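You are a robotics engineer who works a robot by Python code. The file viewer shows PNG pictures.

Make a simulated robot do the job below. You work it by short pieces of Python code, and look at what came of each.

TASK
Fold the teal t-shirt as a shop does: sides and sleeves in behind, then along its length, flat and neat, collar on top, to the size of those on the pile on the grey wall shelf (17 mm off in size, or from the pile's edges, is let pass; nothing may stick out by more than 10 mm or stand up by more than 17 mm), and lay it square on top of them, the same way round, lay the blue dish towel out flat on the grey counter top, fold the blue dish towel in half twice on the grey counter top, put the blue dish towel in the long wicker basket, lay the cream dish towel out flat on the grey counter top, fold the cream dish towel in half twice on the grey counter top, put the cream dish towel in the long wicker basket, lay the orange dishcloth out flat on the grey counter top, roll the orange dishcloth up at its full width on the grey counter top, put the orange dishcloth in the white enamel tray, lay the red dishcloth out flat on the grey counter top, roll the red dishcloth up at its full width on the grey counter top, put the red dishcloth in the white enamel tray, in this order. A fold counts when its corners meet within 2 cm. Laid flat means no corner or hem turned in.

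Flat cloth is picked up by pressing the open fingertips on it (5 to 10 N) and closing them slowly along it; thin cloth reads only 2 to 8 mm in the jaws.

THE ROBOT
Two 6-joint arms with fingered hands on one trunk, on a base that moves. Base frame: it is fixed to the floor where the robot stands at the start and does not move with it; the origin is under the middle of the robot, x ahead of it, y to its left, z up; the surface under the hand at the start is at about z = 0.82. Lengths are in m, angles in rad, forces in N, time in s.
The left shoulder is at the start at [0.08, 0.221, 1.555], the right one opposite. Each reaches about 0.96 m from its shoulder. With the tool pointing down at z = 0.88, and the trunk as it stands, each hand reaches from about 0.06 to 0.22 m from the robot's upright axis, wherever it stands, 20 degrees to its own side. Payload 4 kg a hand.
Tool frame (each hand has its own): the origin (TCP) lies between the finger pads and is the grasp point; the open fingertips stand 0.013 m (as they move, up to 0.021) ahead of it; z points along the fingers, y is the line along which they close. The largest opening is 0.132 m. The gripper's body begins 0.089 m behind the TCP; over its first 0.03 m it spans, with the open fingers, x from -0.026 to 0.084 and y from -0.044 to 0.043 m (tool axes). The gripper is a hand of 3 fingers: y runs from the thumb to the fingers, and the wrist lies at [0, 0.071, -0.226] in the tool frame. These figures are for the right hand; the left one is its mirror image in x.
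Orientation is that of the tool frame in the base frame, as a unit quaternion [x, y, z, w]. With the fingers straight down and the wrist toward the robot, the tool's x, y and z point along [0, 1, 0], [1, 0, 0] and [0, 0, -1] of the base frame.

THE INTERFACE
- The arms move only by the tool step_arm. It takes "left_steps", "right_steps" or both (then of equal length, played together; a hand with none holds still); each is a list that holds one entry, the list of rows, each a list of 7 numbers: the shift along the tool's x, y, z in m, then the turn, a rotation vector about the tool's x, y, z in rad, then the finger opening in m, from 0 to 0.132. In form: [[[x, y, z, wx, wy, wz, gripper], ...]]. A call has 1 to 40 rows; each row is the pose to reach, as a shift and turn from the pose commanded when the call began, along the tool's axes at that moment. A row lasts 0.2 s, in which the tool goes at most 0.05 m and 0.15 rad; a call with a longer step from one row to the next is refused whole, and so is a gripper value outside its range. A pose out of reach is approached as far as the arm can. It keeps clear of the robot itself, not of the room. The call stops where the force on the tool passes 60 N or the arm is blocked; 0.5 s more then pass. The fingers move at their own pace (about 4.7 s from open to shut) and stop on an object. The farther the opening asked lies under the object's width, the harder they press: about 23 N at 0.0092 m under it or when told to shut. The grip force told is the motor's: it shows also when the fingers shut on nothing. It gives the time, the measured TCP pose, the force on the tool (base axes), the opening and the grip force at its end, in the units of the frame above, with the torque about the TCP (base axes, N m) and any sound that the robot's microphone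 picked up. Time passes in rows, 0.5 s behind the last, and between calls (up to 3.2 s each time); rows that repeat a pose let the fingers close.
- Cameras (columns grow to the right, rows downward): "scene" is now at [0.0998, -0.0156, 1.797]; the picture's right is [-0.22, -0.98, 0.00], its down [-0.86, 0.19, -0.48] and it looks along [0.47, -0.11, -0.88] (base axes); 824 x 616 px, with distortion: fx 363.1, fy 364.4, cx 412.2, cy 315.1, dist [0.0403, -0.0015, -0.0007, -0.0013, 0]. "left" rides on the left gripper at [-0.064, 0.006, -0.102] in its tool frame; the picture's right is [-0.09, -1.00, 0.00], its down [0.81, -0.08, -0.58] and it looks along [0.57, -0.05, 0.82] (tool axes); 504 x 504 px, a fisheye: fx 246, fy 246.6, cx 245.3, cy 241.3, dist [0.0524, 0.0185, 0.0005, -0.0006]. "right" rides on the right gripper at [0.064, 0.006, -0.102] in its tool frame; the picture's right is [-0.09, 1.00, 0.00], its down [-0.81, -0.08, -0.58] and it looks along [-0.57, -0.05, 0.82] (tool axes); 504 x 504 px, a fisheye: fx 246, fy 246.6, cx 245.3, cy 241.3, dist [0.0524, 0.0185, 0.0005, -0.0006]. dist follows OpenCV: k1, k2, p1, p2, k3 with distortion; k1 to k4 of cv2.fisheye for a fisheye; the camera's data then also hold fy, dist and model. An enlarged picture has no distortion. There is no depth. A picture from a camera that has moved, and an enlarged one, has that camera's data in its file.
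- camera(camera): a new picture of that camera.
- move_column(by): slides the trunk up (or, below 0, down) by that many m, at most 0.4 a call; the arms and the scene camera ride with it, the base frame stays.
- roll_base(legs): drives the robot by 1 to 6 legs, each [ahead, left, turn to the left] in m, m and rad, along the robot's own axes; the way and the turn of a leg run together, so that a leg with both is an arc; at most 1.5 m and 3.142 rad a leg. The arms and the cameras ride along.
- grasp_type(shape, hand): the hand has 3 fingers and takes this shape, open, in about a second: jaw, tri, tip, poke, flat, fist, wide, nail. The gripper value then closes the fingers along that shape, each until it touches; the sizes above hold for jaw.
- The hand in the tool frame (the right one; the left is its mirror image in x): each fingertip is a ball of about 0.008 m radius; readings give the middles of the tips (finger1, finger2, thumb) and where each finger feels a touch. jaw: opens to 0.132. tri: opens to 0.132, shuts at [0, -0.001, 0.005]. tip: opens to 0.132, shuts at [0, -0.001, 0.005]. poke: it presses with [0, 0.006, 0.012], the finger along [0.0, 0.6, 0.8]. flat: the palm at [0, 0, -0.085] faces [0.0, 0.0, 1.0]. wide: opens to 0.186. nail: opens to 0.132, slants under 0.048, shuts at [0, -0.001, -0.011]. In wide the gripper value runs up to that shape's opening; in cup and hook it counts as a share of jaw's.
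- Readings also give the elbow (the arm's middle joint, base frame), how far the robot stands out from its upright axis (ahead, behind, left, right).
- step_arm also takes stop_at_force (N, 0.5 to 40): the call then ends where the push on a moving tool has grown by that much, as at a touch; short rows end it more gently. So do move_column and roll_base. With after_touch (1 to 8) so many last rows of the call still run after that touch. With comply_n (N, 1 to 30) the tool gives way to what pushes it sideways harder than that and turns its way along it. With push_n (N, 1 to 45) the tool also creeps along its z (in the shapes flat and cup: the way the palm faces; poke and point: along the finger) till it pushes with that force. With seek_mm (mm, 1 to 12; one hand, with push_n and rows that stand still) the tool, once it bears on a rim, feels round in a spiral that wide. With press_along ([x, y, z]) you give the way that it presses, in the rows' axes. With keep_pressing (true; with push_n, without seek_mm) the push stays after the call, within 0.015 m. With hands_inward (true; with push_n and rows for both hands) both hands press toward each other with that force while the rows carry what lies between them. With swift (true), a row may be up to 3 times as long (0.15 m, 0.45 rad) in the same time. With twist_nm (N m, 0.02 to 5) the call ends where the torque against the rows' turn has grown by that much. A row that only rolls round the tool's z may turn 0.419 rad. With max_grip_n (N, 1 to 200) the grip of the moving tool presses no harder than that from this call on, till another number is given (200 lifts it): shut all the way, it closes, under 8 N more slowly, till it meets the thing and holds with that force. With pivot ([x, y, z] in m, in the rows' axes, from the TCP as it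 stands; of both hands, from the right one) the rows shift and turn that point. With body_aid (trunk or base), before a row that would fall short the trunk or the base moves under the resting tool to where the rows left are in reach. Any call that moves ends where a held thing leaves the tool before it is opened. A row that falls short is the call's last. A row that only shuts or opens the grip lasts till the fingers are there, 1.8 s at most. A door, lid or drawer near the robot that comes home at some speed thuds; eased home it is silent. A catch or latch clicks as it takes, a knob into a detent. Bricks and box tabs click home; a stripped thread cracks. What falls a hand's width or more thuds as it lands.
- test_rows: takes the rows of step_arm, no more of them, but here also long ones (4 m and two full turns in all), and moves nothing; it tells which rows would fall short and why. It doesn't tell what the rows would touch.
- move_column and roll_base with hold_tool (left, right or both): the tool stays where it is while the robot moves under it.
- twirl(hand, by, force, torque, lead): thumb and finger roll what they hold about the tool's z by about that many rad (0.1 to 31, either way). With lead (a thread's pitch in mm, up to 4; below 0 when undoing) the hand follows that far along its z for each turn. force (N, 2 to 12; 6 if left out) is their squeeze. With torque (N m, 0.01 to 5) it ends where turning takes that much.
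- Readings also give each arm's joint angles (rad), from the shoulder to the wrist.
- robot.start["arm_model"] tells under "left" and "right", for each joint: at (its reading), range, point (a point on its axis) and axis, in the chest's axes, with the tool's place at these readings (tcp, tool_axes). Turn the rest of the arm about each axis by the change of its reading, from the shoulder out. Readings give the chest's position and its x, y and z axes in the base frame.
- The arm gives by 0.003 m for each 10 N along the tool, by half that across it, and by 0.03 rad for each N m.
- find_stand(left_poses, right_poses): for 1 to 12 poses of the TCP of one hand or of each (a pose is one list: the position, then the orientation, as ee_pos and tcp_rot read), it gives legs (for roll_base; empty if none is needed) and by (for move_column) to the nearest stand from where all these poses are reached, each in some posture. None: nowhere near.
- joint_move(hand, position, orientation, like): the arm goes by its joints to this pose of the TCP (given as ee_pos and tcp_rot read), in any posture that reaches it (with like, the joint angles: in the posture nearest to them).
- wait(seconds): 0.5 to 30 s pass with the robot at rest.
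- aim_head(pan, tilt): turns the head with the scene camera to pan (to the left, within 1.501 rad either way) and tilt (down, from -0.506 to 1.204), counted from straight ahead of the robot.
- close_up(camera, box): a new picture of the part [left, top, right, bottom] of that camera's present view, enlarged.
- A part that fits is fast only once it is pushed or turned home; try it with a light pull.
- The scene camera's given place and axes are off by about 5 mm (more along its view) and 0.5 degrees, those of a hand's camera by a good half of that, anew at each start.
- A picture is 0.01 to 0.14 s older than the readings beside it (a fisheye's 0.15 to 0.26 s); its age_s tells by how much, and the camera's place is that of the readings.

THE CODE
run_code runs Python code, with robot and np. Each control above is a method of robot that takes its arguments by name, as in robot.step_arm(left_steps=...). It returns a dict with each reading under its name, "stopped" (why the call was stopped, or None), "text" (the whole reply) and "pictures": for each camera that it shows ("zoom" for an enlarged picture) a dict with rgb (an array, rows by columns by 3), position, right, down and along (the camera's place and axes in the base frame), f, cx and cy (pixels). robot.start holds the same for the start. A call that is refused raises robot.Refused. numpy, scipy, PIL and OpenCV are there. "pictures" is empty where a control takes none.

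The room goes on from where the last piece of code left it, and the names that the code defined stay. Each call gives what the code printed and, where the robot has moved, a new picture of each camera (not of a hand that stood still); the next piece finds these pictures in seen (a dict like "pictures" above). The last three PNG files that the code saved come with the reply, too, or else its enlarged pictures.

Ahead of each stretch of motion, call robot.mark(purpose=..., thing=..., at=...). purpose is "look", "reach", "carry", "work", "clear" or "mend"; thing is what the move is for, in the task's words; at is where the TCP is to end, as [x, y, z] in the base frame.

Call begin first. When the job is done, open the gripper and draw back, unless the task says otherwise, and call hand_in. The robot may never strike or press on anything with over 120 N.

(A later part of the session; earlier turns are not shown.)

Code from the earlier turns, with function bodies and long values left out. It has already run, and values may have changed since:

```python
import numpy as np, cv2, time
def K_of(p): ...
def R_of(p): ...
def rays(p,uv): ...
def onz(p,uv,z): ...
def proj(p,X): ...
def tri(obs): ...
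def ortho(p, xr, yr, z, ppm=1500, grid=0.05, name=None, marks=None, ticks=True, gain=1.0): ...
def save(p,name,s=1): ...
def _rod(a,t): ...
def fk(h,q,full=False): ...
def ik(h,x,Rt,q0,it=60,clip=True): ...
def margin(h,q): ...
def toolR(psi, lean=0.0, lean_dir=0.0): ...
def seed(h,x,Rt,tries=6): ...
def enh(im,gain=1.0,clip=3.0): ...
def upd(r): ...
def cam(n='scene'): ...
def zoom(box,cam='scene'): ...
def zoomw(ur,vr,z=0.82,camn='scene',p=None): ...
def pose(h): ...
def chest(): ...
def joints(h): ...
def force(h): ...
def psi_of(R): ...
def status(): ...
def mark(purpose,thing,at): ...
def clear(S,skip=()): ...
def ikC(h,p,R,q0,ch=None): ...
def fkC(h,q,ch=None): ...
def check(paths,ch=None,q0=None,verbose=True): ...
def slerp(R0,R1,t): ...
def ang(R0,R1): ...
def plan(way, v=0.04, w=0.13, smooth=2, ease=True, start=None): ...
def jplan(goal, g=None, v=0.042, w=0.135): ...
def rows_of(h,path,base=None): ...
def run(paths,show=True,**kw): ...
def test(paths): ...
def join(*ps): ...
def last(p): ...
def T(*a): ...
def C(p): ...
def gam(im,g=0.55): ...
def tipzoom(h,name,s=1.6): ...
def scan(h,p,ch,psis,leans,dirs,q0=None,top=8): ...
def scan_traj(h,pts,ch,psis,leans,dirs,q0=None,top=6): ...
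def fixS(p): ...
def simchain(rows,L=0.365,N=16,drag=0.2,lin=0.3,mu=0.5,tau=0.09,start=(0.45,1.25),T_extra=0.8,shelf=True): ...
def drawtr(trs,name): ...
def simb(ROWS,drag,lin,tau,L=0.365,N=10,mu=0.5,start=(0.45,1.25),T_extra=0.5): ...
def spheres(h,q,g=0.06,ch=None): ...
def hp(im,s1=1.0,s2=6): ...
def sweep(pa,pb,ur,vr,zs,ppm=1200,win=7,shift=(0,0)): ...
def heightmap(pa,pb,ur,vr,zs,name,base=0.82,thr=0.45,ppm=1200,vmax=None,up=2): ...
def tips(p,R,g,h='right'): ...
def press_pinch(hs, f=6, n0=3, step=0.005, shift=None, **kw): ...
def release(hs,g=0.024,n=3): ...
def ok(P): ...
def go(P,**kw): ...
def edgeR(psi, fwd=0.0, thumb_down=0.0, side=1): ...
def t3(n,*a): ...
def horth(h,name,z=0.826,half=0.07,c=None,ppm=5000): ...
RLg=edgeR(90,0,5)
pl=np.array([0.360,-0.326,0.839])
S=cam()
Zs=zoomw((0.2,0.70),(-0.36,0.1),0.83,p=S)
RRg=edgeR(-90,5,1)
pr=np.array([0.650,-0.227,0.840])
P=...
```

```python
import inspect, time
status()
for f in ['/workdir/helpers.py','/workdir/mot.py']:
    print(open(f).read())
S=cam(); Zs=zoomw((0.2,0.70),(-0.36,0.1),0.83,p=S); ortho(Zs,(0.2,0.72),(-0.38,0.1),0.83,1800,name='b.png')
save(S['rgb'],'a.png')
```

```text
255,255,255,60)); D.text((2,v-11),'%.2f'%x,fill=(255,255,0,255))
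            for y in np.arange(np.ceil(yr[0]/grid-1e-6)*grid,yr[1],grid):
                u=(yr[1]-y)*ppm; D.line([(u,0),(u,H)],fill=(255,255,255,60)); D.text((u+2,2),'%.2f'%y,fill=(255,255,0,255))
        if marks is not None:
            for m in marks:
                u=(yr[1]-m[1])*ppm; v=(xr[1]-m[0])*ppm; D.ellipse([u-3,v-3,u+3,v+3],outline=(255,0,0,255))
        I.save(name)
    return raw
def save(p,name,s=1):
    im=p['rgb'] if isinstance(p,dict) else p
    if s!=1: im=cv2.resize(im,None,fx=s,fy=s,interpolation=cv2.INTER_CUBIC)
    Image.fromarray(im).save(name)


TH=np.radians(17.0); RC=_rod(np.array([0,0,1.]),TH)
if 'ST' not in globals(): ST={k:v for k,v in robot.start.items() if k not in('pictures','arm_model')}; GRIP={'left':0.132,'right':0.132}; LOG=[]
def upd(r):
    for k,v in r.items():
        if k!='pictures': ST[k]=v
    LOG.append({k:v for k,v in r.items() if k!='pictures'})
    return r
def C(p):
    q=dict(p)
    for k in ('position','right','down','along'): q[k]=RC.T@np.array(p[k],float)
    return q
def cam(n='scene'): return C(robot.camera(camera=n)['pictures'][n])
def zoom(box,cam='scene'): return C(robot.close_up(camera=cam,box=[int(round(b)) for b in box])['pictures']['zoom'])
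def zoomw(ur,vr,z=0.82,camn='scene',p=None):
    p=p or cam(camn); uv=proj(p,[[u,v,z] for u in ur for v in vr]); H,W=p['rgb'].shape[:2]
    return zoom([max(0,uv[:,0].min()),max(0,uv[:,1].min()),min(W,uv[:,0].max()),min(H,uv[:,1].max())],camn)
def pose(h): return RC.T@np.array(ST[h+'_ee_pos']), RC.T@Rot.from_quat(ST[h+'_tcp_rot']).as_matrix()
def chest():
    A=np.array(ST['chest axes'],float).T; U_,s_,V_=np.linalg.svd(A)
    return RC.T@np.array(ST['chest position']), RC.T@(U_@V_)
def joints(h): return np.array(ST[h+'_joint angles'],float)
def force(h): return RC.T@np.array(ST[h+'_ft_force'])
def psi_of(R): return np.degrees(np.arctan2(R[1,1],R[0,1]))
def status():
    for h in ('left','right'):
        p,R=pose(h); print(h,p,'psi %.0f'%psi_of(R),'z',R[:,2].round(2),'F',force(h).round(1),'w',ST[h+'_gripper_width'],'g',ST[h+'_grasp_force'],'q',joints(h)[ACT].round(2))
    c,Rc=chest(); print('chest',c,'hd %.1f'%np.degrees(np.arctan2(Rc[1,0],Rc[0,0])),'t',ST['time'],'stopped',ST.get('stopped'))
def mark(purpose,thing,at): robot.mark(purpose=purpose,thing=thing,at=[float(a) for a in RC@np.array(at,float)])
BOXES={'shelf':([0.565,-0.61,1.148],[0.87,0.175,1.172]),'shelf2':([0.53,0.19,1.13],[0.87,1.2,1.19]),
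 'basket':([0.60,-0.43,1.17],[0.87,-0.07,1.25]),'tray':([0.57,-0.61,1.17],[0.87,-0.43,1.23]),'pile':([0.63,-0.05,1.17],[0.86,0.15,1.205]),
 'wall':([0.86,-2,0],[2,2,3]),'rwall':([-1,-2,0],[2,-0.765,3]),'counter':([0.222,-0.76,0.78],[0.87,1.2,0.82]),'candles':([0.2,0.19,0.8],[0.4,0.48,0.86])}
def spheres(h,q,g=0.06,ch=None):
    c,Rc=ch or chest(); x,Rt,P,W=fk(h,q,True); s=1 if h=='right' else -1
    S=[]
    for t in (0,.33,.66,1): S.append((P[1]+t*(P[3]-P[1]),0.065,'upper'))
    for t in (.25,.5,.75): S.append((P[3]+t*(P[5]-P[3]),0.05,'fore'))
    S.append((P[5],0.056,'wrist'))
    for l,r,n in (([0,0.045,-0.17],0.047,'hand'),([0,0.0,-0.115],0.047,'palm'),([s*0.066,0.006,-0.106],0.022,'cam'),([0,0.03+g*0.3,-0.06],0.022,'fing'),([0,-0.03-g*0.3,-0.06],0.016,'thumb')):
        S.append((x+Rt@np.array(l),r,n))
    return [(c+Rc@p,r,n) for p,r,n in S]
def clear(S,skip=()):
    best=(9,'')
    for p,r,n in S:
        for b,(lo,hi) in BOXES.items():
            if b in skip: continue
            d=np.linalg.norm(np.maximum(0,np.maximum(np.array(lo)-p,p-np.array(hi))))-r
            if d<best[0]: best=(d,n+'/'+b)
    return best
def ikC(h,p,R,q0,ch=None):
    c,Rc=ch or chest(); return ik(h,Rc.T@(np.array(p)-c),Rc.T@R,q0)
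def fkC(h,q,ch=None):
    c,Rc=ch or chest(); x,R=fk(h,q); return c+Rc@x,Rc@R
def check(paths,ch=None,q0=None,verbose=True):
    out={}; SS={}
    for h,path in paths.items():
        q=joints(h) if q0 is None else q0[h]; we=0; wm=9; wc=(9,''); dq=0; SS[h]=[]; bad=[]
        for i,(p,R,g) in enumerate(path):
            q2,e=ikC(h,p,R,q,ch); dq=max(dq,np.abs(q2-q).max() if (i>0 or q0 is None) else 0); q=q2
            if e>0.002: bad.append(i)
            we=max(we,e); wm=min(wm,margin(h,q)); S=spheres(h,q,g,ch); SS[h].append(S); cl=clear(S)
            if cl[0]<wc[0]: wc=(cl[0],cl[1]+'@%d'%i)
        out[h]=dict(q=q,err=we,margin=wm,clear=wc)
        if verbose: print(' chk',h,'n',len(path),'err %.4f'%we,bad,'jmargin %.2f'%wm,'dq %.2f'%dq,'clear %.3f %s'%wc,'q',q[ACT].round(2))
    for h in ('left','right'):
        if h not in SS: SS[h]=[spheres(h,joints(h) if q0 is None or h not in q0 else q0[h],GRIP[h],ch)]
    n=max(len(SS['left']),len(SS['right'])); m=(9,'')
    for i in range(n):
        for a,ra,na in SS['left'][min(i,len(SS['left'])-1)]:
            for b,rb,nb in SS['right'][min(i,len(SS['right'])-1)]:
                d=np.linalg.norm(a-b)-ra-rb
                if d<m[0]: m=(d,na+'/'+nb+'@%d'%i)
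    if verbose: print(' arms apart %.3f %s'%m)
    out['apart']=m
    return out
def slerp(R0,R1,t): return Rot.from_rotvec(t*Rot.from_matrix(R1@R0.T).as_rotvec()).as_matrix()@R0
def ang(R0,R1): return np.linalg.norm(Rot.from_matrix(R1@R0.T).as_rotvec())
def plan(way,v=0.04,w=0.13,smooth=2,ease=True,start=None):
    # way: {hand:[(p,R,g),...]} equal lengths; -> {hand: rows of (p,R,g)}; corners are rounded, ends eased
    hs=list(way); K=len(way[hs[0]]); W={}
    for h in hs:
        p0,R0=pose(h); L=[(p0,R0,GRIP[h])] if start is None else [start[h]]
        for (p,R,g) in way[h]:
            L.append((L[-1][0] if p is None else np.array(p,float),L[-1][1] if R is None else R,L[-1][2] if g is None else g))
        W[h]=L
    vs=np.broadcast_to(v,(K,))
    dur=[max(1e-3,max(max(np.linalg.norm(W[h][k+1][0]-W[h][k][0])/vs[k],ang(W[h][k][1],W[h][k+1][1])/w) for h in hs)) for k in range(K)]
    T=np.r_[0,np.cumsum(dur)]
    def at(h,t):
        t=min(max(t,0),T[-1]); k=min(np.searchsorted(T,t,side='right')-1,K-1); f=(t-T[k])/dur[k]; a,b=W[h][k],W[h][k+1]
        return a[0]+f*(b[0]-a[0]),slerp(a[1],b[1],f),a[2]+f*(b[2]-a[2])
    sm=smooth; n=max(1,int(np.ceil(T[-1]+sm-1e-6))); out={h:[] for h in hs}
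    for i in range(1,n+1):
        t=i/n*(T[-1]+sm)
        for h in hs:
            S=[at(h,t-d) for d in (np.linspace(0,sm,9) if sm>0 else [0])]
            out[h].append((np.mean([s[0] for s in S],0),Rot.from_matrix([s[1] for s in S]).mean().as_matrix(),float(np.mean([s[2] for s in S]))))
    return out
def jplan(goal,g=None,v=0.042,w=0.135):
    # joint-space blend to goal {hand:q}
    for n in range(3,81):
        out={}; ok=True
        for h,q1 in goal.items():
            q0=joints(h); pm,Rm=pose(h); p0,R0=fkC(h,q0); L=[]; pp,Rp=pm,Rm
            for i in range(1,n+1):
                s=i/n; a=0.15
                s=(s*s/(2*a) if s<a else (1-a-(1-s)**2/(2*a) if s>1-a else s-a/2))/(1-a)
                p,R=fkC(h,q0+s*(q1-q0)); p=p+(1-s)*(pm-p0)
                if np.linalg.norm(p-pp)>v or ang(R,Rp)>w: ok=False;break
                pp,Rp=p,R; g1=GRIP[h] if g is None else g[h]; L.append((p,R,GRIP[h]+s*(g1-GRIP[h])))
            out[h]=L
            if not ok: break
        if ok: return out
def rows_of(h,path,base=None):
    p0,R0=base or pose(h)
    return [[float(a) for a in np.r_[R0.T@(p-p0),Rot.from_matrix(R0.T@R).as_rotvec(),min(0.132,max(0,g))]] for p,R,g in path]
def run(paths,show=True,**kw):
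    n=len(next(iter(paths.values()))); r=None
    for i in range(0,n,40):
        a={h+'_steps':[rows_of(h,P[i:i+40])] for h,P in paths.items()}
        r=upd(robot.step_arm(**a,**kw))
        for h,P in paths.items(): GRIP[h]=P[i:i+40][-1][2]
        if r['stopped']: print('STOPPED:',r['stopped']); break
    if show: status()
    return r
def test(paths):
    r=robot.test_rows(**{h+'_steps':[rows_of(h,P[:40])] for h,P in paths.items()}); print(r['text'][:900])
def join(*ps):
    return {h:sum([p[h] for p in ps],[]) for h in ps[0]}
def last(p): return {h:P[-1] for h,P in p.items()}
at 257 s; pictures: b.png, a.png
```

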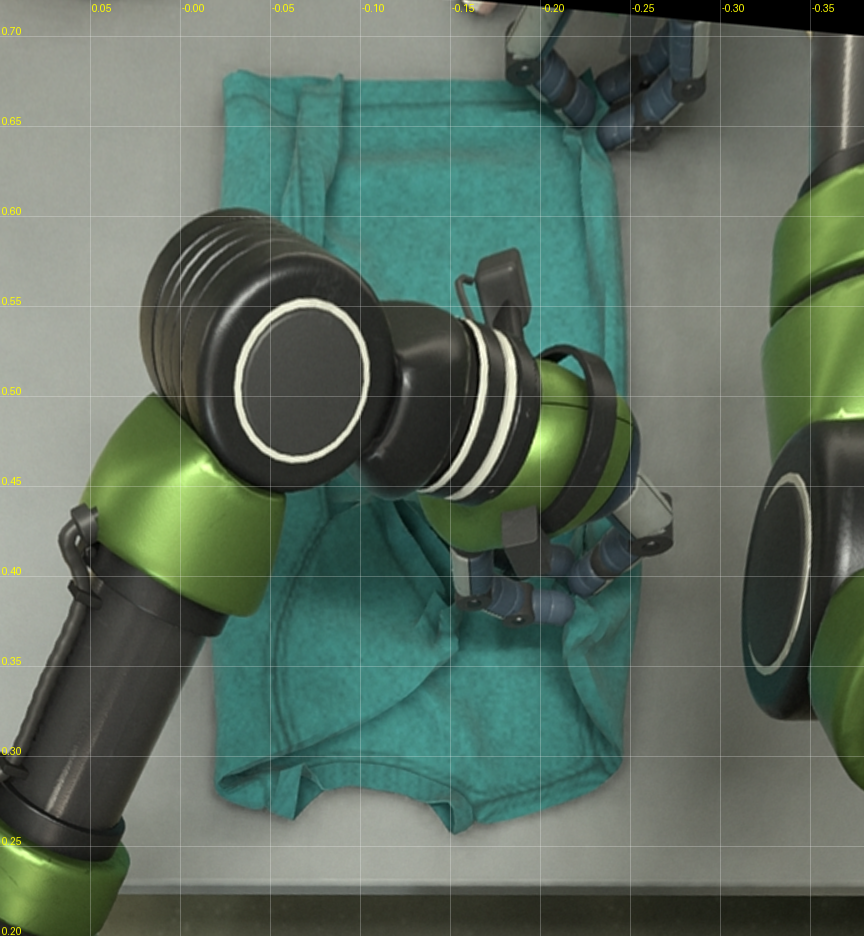

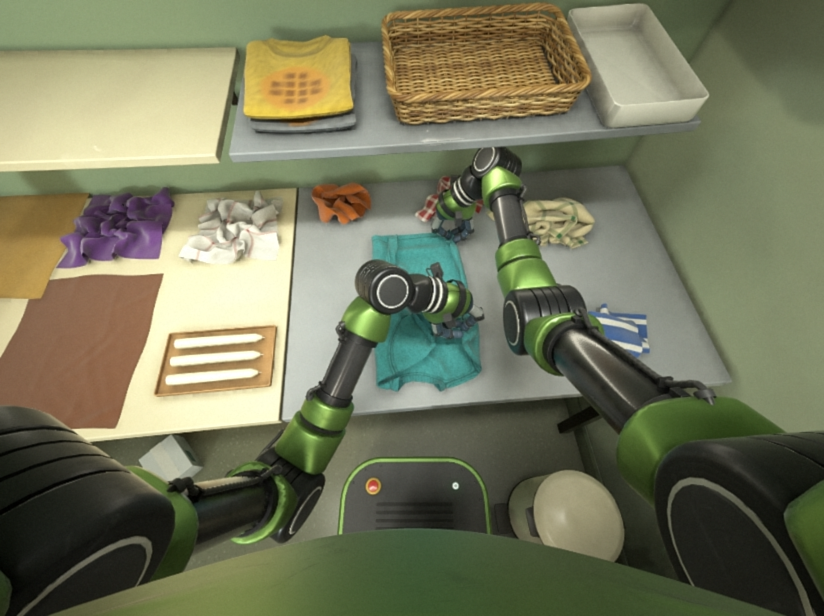

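```python
status()
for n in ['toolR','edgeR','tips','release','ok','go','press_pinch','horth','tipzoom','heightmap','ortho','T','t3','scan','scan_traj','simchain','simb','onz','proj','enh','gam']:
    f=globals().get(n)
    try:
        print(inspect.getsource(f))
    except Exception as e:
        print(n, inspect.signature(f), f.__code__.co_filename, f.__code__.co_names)
```

```text
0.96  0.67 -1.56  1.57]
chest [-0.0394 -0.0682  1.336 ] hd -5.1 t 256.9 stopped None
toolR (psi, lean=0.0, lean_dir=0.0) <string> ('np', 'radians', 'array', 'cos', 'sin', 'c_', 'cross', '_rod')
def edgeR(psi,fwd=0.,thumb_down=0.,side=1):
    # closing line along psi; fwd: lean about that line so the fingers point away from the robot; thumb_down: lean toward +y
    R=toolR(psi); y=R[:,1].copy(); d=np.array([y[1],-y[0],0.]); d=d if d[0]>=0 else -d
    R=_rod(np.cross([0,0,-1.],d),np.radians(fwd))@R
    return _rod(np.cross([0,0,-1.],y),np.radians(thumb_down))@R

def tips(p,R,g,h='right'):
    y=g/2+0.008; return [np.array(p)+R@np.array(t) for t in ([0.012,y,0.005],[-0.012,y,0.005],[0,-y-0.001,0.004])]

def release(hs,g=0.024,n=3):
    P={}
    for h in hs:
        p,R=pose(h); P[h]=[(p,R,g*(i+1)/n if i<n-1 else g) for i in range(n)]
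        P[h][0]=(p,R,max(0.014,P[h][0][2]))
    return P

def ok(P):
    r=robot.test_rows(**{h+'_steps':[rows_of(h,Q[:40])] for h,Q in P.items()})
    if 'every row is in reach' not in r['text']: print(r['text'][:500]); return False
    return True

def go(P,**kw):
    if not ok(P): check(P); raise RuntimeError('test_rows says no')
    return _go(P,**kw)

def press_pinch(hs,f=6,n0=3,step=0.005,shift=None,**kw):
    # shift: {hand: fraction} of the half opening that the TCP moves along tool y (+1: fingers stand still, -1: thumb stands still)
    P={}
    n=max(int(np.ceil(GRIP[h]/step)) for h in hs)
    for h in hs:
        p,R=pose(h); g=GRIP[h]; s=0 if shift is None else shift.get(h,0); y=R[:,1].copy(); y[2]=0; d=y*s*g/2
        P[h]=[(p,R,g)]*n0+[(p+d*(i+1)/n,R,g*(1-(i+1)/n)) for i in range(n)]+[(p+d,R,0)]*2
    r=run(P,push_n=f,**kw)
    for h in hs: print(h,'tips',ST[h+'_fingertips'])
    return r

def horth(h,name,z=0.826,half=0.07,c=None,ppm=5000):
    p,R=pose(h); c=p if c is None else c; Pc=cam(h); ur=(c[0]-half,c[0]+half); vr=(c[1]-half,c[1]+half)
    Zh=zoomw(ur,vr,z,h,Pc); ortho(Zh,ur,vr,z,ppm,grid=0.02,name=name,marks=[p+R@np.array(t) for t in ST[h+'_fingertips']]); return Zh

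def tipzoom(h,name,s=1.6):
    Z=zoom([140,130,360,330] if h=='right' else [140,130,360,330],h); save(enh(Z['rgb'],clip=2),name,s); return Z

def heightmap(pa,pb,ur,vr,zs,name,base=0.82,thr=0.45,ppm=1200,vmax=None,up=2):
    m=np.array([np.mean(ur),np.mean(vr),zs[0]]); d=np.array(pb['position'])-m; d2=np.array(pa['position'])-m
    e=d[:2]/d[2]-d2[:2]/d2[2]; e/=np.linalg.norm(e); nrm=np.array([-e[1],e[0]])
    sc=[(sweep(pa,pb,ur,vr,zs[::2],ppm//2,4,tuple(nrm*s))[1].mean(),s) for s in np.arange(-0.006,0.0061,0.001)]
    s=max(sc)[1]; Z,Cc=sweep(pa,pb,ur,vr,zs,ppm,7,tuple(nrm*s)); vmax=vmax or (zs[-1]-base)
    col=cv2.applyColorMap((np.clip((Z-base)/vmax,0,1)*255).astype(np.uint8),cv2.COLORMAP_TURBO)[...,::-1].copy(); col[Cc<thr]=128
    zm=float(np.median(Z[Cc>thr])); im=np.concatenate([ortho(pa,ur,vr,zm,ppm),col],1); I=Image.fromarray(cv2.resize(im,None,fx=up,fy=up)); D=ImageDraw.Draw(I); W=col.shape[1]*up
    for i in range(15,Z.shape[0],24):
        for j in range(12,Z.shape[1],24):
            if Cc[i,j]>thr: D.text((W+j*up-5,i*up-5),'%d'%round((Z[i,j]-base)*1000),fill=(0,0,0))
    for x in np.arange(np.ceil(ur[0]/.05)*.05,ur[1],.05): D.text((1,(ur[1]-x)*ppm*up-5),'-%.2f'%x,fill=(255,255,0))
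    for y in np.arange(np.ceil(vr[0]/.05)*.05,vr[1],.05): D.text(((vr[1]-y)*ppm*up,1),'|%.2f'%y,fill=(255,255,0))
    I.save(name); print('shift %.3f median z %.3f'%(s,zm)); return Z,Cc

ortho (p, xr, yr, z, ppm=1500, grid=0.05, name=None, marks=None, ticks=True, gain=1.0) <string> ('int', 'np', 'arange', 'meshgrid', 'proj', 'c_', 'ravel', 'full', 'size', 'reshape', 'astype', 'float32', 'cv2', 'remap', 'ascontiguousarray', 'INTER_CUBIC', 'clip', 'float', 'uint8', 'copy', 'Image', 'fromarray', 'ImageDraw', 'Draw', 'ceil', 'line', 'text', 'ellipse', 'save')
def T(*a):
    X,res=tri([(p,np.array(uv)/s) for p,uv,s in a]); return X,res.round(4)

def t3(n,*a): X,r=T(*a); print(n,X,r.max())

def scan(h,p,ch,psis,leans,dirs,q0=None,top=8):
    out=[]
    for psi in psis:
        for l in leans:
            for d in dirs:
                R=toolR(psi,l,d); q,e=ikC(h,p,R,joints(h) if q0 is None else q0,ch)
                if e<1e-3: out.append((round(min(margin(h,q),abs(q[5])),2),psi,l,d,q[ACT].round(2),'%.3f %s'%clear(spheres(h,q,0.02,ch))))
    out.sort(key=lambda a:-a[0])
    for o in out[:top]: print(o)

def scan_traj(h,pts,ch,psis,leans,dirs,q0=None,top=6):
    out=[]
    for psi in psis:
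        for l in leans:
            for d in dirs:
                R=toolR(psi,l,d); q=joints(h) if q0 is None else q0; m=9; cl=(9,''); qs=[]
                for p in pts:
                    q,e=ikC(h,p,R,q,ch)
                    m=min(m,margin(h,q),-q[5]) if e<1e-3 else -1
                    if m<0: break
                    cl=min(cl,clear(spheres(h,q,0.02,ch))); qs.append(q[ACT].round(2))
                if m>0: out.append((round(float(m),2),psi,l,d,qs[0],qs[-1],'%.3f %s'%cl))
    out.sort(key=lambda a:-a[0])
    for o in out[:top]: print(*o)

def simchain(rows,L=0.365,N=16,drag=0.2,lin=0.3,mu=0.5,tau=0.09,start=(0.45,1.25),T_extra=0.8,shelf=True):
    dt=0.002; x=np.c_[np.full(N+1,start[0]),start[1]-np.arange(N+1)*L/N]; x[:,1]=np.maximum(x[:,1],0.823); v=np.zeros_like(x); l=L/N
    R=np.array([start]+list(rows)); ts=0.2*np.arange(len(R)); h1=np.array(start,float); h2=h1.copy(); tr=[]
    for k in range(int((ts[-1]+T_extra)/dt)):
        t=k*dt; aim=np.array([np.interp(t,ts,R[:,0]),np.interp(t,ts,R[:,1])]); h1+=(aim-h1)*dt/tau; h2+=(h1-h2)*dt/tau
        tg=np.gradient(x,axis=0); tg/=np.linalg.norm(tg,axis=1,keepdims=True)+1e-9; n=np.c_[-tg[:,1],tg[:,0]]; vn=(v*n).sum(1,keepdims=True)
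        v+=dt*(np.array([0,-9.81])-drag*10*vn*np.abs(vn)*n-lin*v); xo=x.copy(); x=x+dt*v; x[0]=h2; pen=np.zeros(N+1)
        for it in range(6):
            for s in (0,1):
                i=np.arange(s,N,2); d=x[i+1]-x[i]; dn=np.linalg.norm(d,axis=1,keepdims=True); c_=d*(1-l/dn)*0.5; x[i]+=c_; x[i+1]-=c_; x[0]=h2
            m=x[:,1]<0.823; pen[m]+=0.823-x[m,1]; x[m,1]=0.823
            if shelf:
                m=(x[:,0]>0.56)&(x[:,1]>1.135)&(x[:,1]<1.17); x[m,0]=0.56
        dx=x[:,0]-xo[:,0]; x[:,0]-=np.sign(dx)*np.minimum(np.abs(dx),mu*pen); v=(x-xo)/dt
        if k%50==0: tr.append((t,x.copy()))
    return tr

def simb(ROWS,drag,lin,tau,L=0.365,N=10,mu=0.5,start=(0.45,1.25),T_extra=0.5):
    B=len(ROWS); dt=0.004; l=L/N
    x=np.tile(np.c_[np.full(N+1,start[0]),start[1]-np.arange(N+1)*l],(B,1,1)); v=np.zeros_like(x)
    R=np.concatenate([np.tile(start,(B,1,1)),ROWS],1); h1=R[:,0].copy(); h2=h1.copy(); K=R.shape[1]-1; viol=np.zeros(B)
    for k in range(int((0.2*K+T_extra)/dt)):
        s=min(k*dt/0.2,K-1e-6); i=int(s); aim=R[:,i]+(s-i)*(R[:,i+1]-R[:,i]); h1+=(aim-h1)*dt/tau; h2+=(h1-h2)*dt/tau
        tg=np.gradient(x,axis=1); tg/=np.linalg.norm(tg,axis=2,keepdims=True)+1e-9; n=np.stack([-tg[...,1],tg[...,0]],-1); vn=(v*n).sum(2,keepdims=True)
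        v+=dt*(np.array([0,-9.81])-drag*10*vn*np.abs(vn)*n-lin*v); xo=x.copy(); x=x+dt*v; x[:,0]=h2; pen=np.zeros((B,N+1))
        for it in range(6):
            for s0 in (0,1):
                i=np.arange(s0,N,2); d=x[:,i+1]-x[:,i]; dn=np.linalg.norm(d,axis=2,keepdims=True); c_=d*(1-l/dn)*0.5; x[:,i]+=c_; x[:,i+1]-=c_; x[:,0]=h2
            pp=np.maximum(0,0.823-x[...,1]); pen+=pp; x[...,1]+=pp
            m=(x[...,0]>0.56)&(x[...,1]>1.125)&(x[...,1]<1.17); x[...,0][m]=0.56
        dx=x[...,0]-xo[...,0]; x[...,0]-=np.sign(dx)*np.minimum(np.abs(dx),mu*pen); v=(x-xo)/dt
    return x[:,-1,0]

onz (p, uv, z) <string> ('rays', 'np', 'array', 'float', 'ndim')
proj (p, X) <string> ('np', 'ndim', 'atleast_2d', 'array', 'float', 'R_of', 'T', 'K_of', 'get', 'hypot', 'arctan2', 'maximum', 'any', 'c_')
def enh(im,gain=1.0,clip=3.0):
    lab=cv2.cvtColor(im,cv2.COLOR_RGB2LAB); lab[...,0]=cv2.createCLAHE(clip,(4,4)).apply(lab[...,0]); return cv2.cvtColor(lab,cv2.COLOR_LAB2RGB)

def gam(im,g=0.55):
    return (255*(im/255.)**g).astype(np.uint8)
at 257 s; pictures: none, as the robot has not moved
```

```python
mark('work','teal t-shirt',(0.661,-0.16,0.853))
way={'right':[((0.655,-0.222,0.853),toolR(-90,22,0),0),((0.659,-0.193,0.865),toolR(-90,30,0),0),((0.660,-0.162,0.854),toolR(-90,29,0),0)],
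     'left':[((0.359,-0.185,0.912),toolR(92,21,-86),0),((0.357,-0.138,0.908),toolR(92,23,-80),0),((0.355,-0.085,0.868),toolR(92,25,-75),0)]}
P=plan(way,v=0.018,smooth=1.5)
check(P)
go(P)
S=cam(); Zs=zoomw((0.2,0.70),(-0.36,0.1),0.83,p=S); ortho(Zs,(0.2,0.72),(-0.38,0.1),0.83,1800,name='b.png')
```

```text
chk right n 11 err 0.0001 [] jmargin 0.46 dq 0.14 clear 0.019 wrist/shelf@1 q [-0.2   0.44  1.35  0.67 -1.28  1.47]
 chk left n 11 err 0.0001 [] jmargin 0.39 dq 0.06 clear 0.039 fknuckle/counter@10 q [-0.18 -0.24  2.16  1.02 -1.41  1.94]
 arms apart 0.046 palm/fore@0
 chk right n 11 err 0.0001 [] jmargin 0.46 dq 0.14 clear 0.019 wrist/shelf@1 q [-0.2   0.44  1.35  0.67 -1.28  1.47]
 chk left n 11 err 0.0001 [] jmargin 0.39 dq 0.06 clear 0.039 fknuckle/counter@10 q [-0.18 -0.24  2.16  1.02 -1.41  1.94]
 arms apart 0.046 palm/fore@0
left [ 0.3552 -0.0839  0.8685] psi 91 z [ 0.12 -0.4  -0.91] F [-0.  -1.8 -0.1] w 0.0077 g 8.7 q [-0.18 -0.25  2.17  1.01 -1.41  1.94]
right [ 0.6595 -0.1615  0.8506] psi -90 z [ 0.48 -0.   -0.88] F [ 0.1  0.3 -0.6] w 0.0091 g 8.8 q [-0.21  0.44  1.35  0.67 -1.28  1.48]
chest [-0.0395 -0.0677  1.336 ] hd -5.1 t 259.9 stopped None
at 260 s; pictures: scene, right, left, b.png
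```

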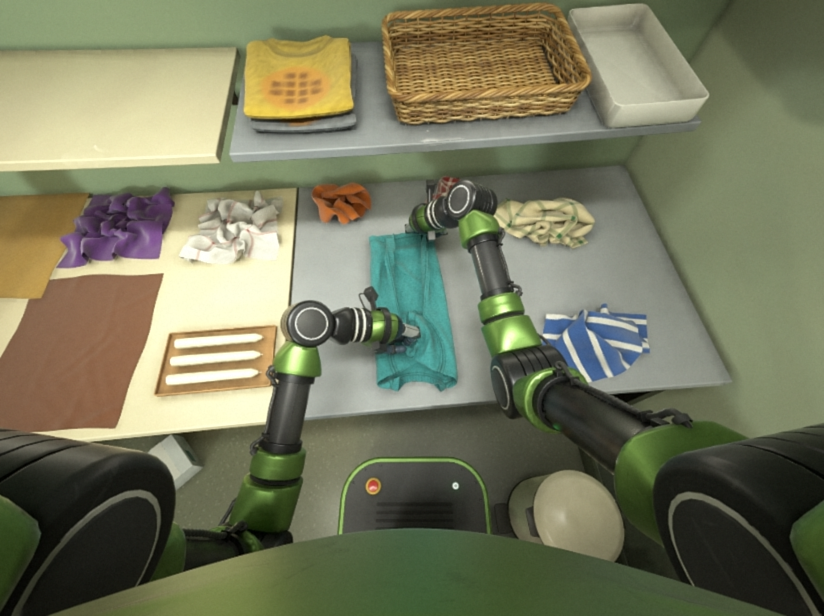

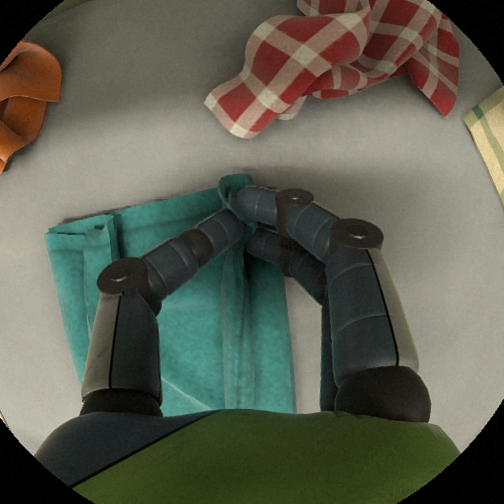

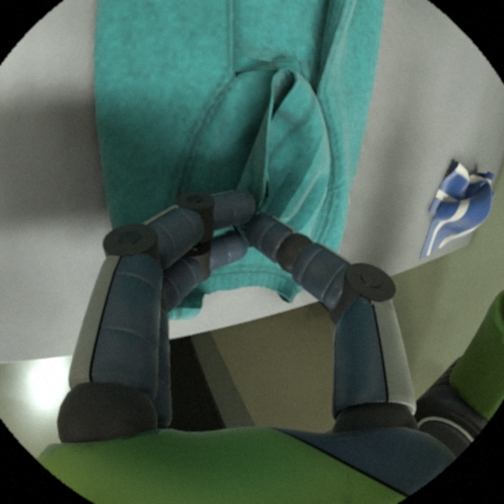

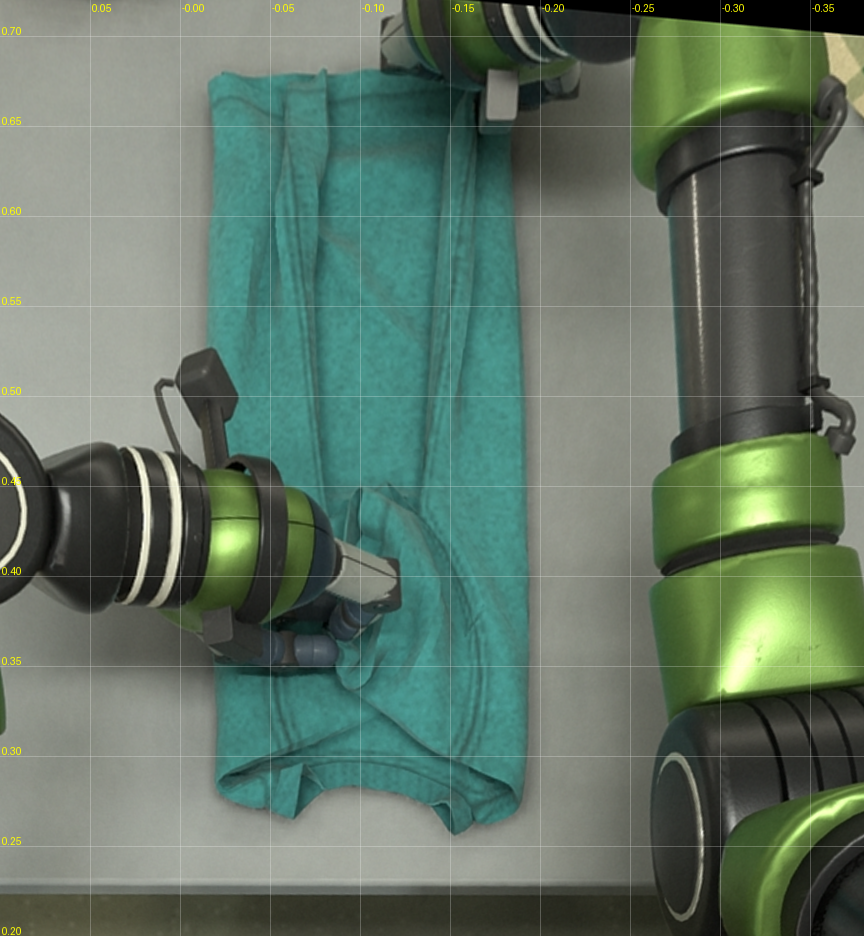

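```python
mark('work','teal t-shirt',(0.66,-0.13,0.845))
way={'right':[((0.660,-0.158,0.845),toolR(-90,27,0),0.0),((0.660,-0.130,0.845),toolR(-90,27,0),0.028)],
     'left':[((0.355,-0.076,0.848),toolR(92,23,-75),0.0),((0.355,-0.050,0.848),toolR(92,20,-75),0.028)]}
P1=plan({h:w[:1] for h,w in way.items()},v=0.012,smooth=1)
# open while stroking inward
P2={h:[] for h in way}
for h in way:
    (p0,R0,_),(p1,R1,g1)=way[h]
    for i,f in enumerate((0.0,0.25,0.5,0.75,1.0)):
        P2[h].append((p0+f*(np.array(p1)-np.array(p0)) if True else None,slerp(R0,R1,f),0.014+f*(g1-0.014)))
P=join(P1,P2)
go(P)
mark('clear','teal t-shirt',(0.62,-0.16,0.885))
P3=plan({'right':[((0.652,-0.128,0.868),toolR(-90,30,0),0.03),((0.62,-0.16,0.89),toolR(-90,30,0),0.03)],
         'left':[((0.355,-0.045,0.875),toolR(92,20,-75),0.03),((0.40,0.01,0.91),toolR(92,20,-40),0.03)]},v=0.03,smooth=1.5)
go(P3)
S=cam(); Zs=zoomw((0.2,0.70),(-0.36,0.1),0.83,p=S); ortho(Zs,(0.2,0.72),(-0.38,0.1),0.83,1800,name='b.png')
```

```text
chk right n 8 err 0.0001 [] jmargin 0.72 dq 0.03 clear 0.033 fknuckle/counter@4 q [-0.26  0.48  1.28  0.65 -1.25  1.52]
 chk left n 8 err 0.0001 [] jmargin 0.42 dq 0.02 clear 0.020 fknuckle/counter@3 q [-0.11 -0.24  2.14  0.98 -1.5   1.91]
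 arms apart 0.120 tknuckle/fore@0
left [ 0.3547 -0.0507  0.8476] psi 91 z [ 0.09 -0.34 -0.94] F [ 0.  -1.9  0.3] w 0.029 g 0.1 q [-0.1  -0.25  2.14  0.99 -1.5   1.9 ]
right [ 0.6604 -0.1294  0.8457] psi -90 z [ 0.45 -0.   -0.89] F [-0.1  0.2 -0.7] w 0.028 g 0.0 q [-0.26  0.47  1.3   0.65 -1.25  1.53]
chest [-0.0395 -0.0675  1.336 ] hd -5.1 t 262.5 stopped None
 chk right n 6 err 0.0000 [] jmargin 0.63 dq 0.08 clear 0.023 wrist/shelf@2 q [-0.22  0.34  1.6   0.64 -1.38  1.57]
 chk left n 6 err 0.0001 [] jmargin 0.28 dq 0.04 clear 0.029 fknuckle/counter@0 q [ 0.03 -0.17  2.29  0.9  -1.65  1.87]
 arms apart 0.124 tknuckle/fore@1
left [0.3997 0.01   0.9099] psi 90 z [ 0.26 -0.22 -0.94] F [-0.7 -1.   0.3] w 0.0302 g 0.1 q [ 0.03 -0.18  2.3   0.9  -1.66  1.87]
right [ 0.6203 -0.1608  0.8892] psi -90 z [ 0.5  -0.   -0.87] F [ 0.6  1.5 -0.8] w 0.0296 g 0.2 q [-0.22  0.34  1.61  0.64 -1.39  1.57]
chest [-0.0395 -0.0676  1.336 ] hd -5.1 t 264.2 stopped None
at 264 s; pictures: scene, right, left, b.png
```

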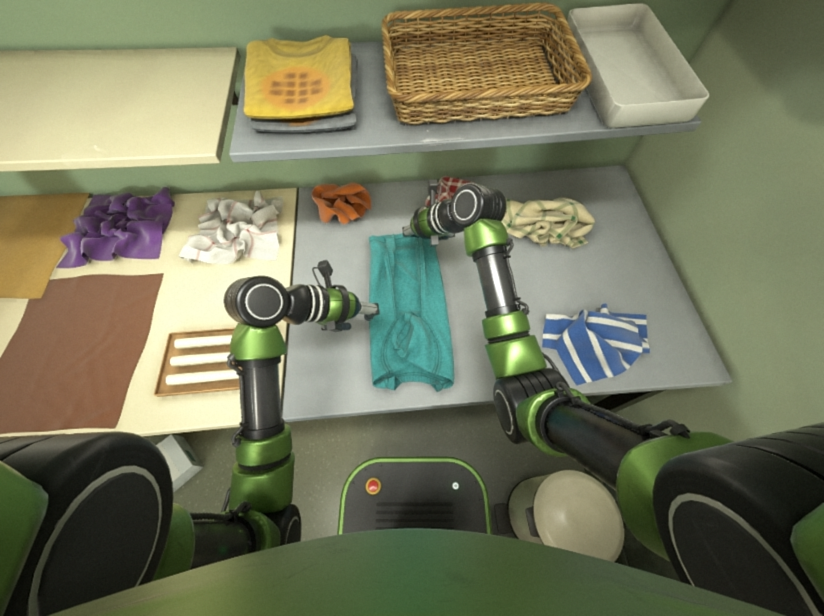

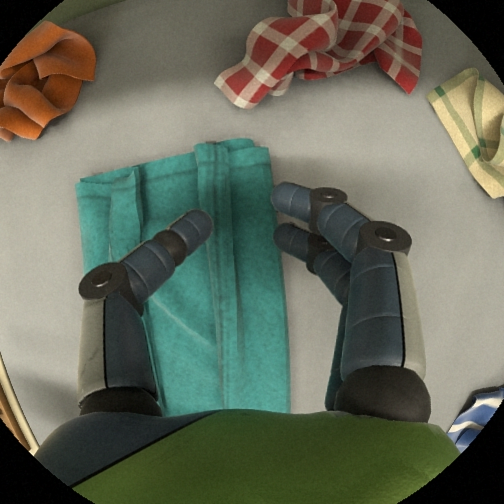

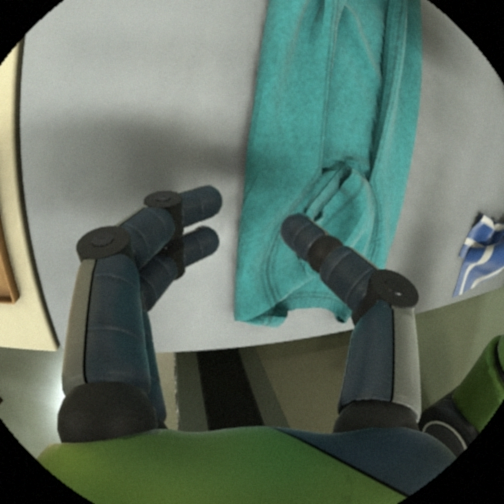

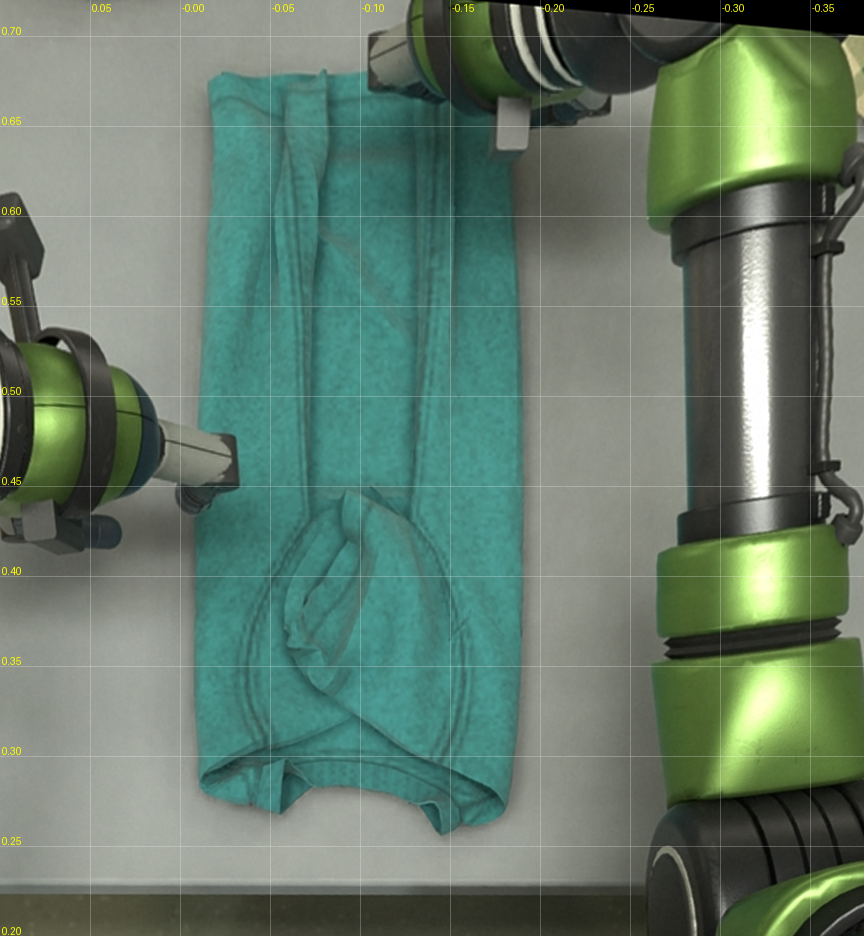

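```python
Pl=cam('left'); Pr=cam('right')
Zl=zoomw((0.24,0.55),(-0.2,0.0),0.83,'left',Pl)
Zs1=zoomw((0.24,0.55),(-0.21,0.01),0.83,p=S)
heightmap(Zs1,Zl,(0.245,0.52),(-0.21,0.01),np.arange(0.818,0.875,0.001),'a.png',ppm=1400)
Zr=zoomw((0.55,0.72),(-0.21,0.01),0.83,'right',Pr)
Zs2=zoomw((0.55,0.72),(-0.21,0.01),0.83,p=S)
heightmap(Zs2,Zr,(0.55,0.71),(-0.21,0.01),np.arange(0.818,0.875,0.001),'b.png',ppm=1600)
ortho(Zr,(0.55,0.72),(-0.22,0.02),0.832,4000,grid=0.02,name='c.png')
```

```text
shift 0.000 median z 0.837
shift -0.001 median z 0.847
at 264 s; pictures: a.png, b.png, c.png
```

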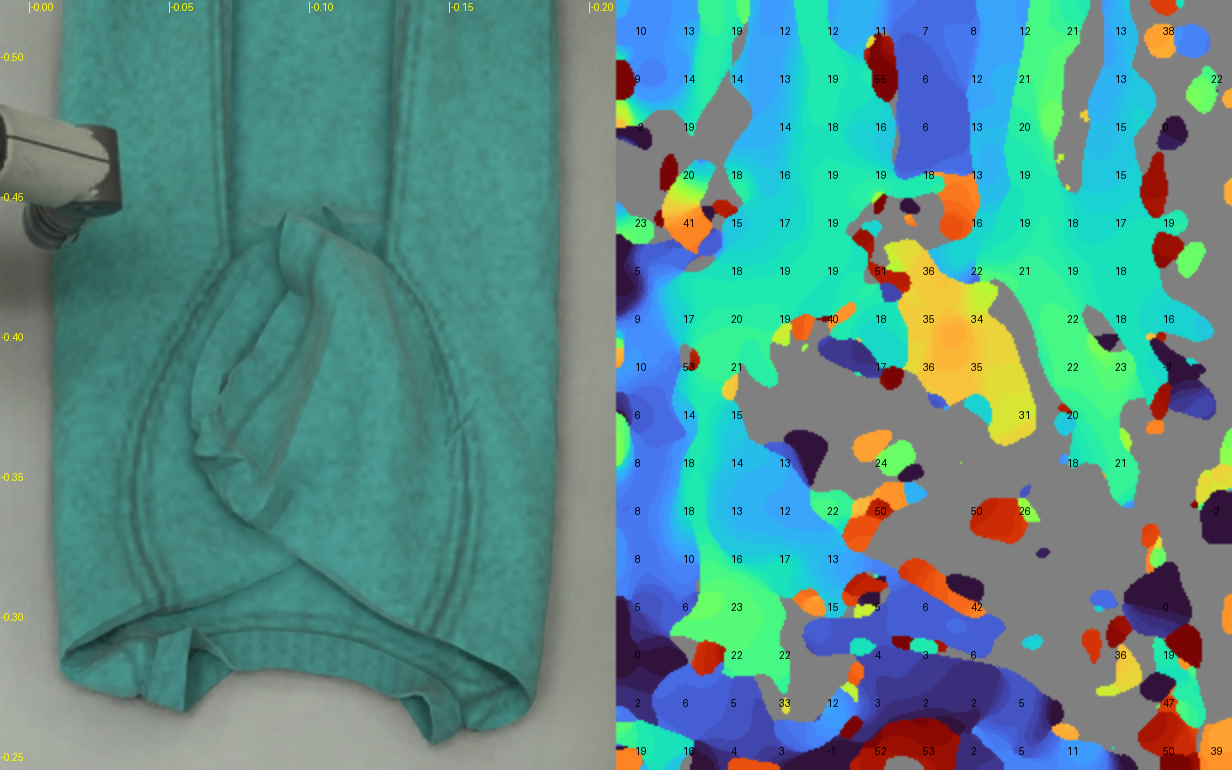

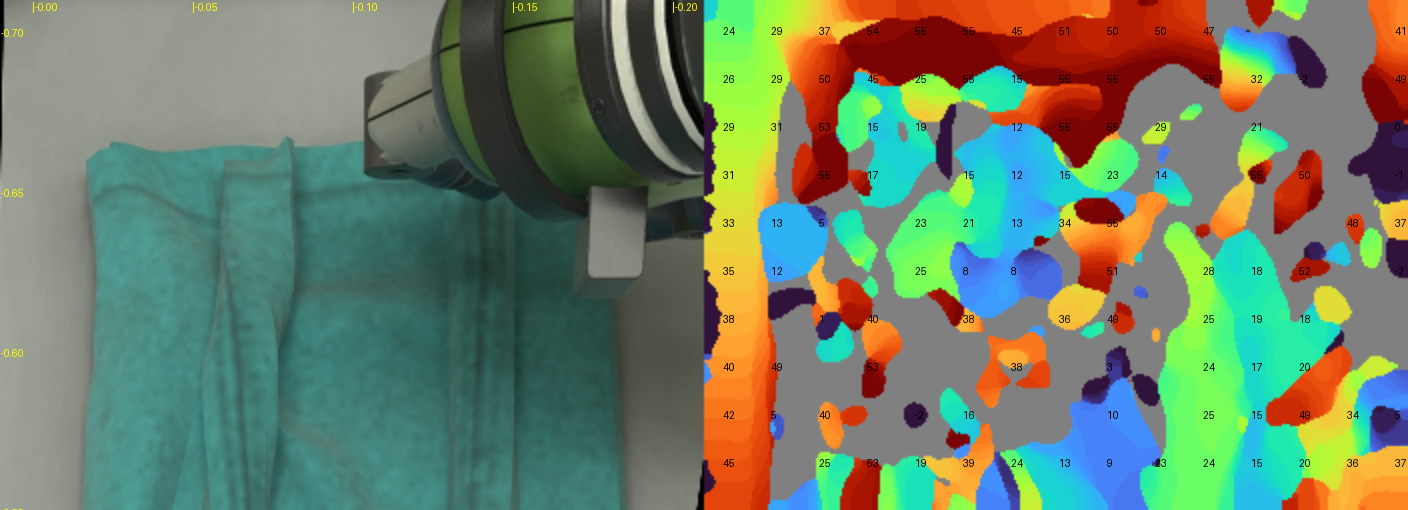

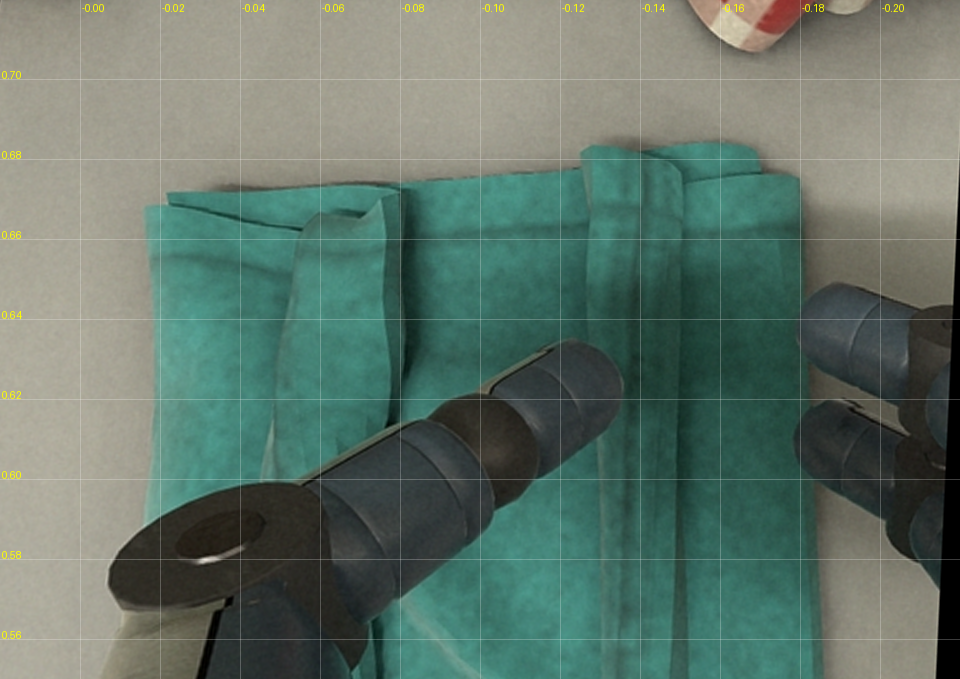

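```python
Za=zoomw((0.30,0.47),(-0.17,-0.03),0.845,p=S); save(enh(Za['rgb'],clip=2.5),'a.png',1.3)
Zb=zoomw((0.30,0.47),(-0.17,-0.03),0.845,'left',Pl); save(enh(Zb['rgb'],clip=2.5),'b.png',1.5)
print(Za['rgb'].shape,Zb['rgb'].shape)
```

```text
(613, 824, 3) (504, 504, 3)
at 264 s; pictures: a.png, b.png
```

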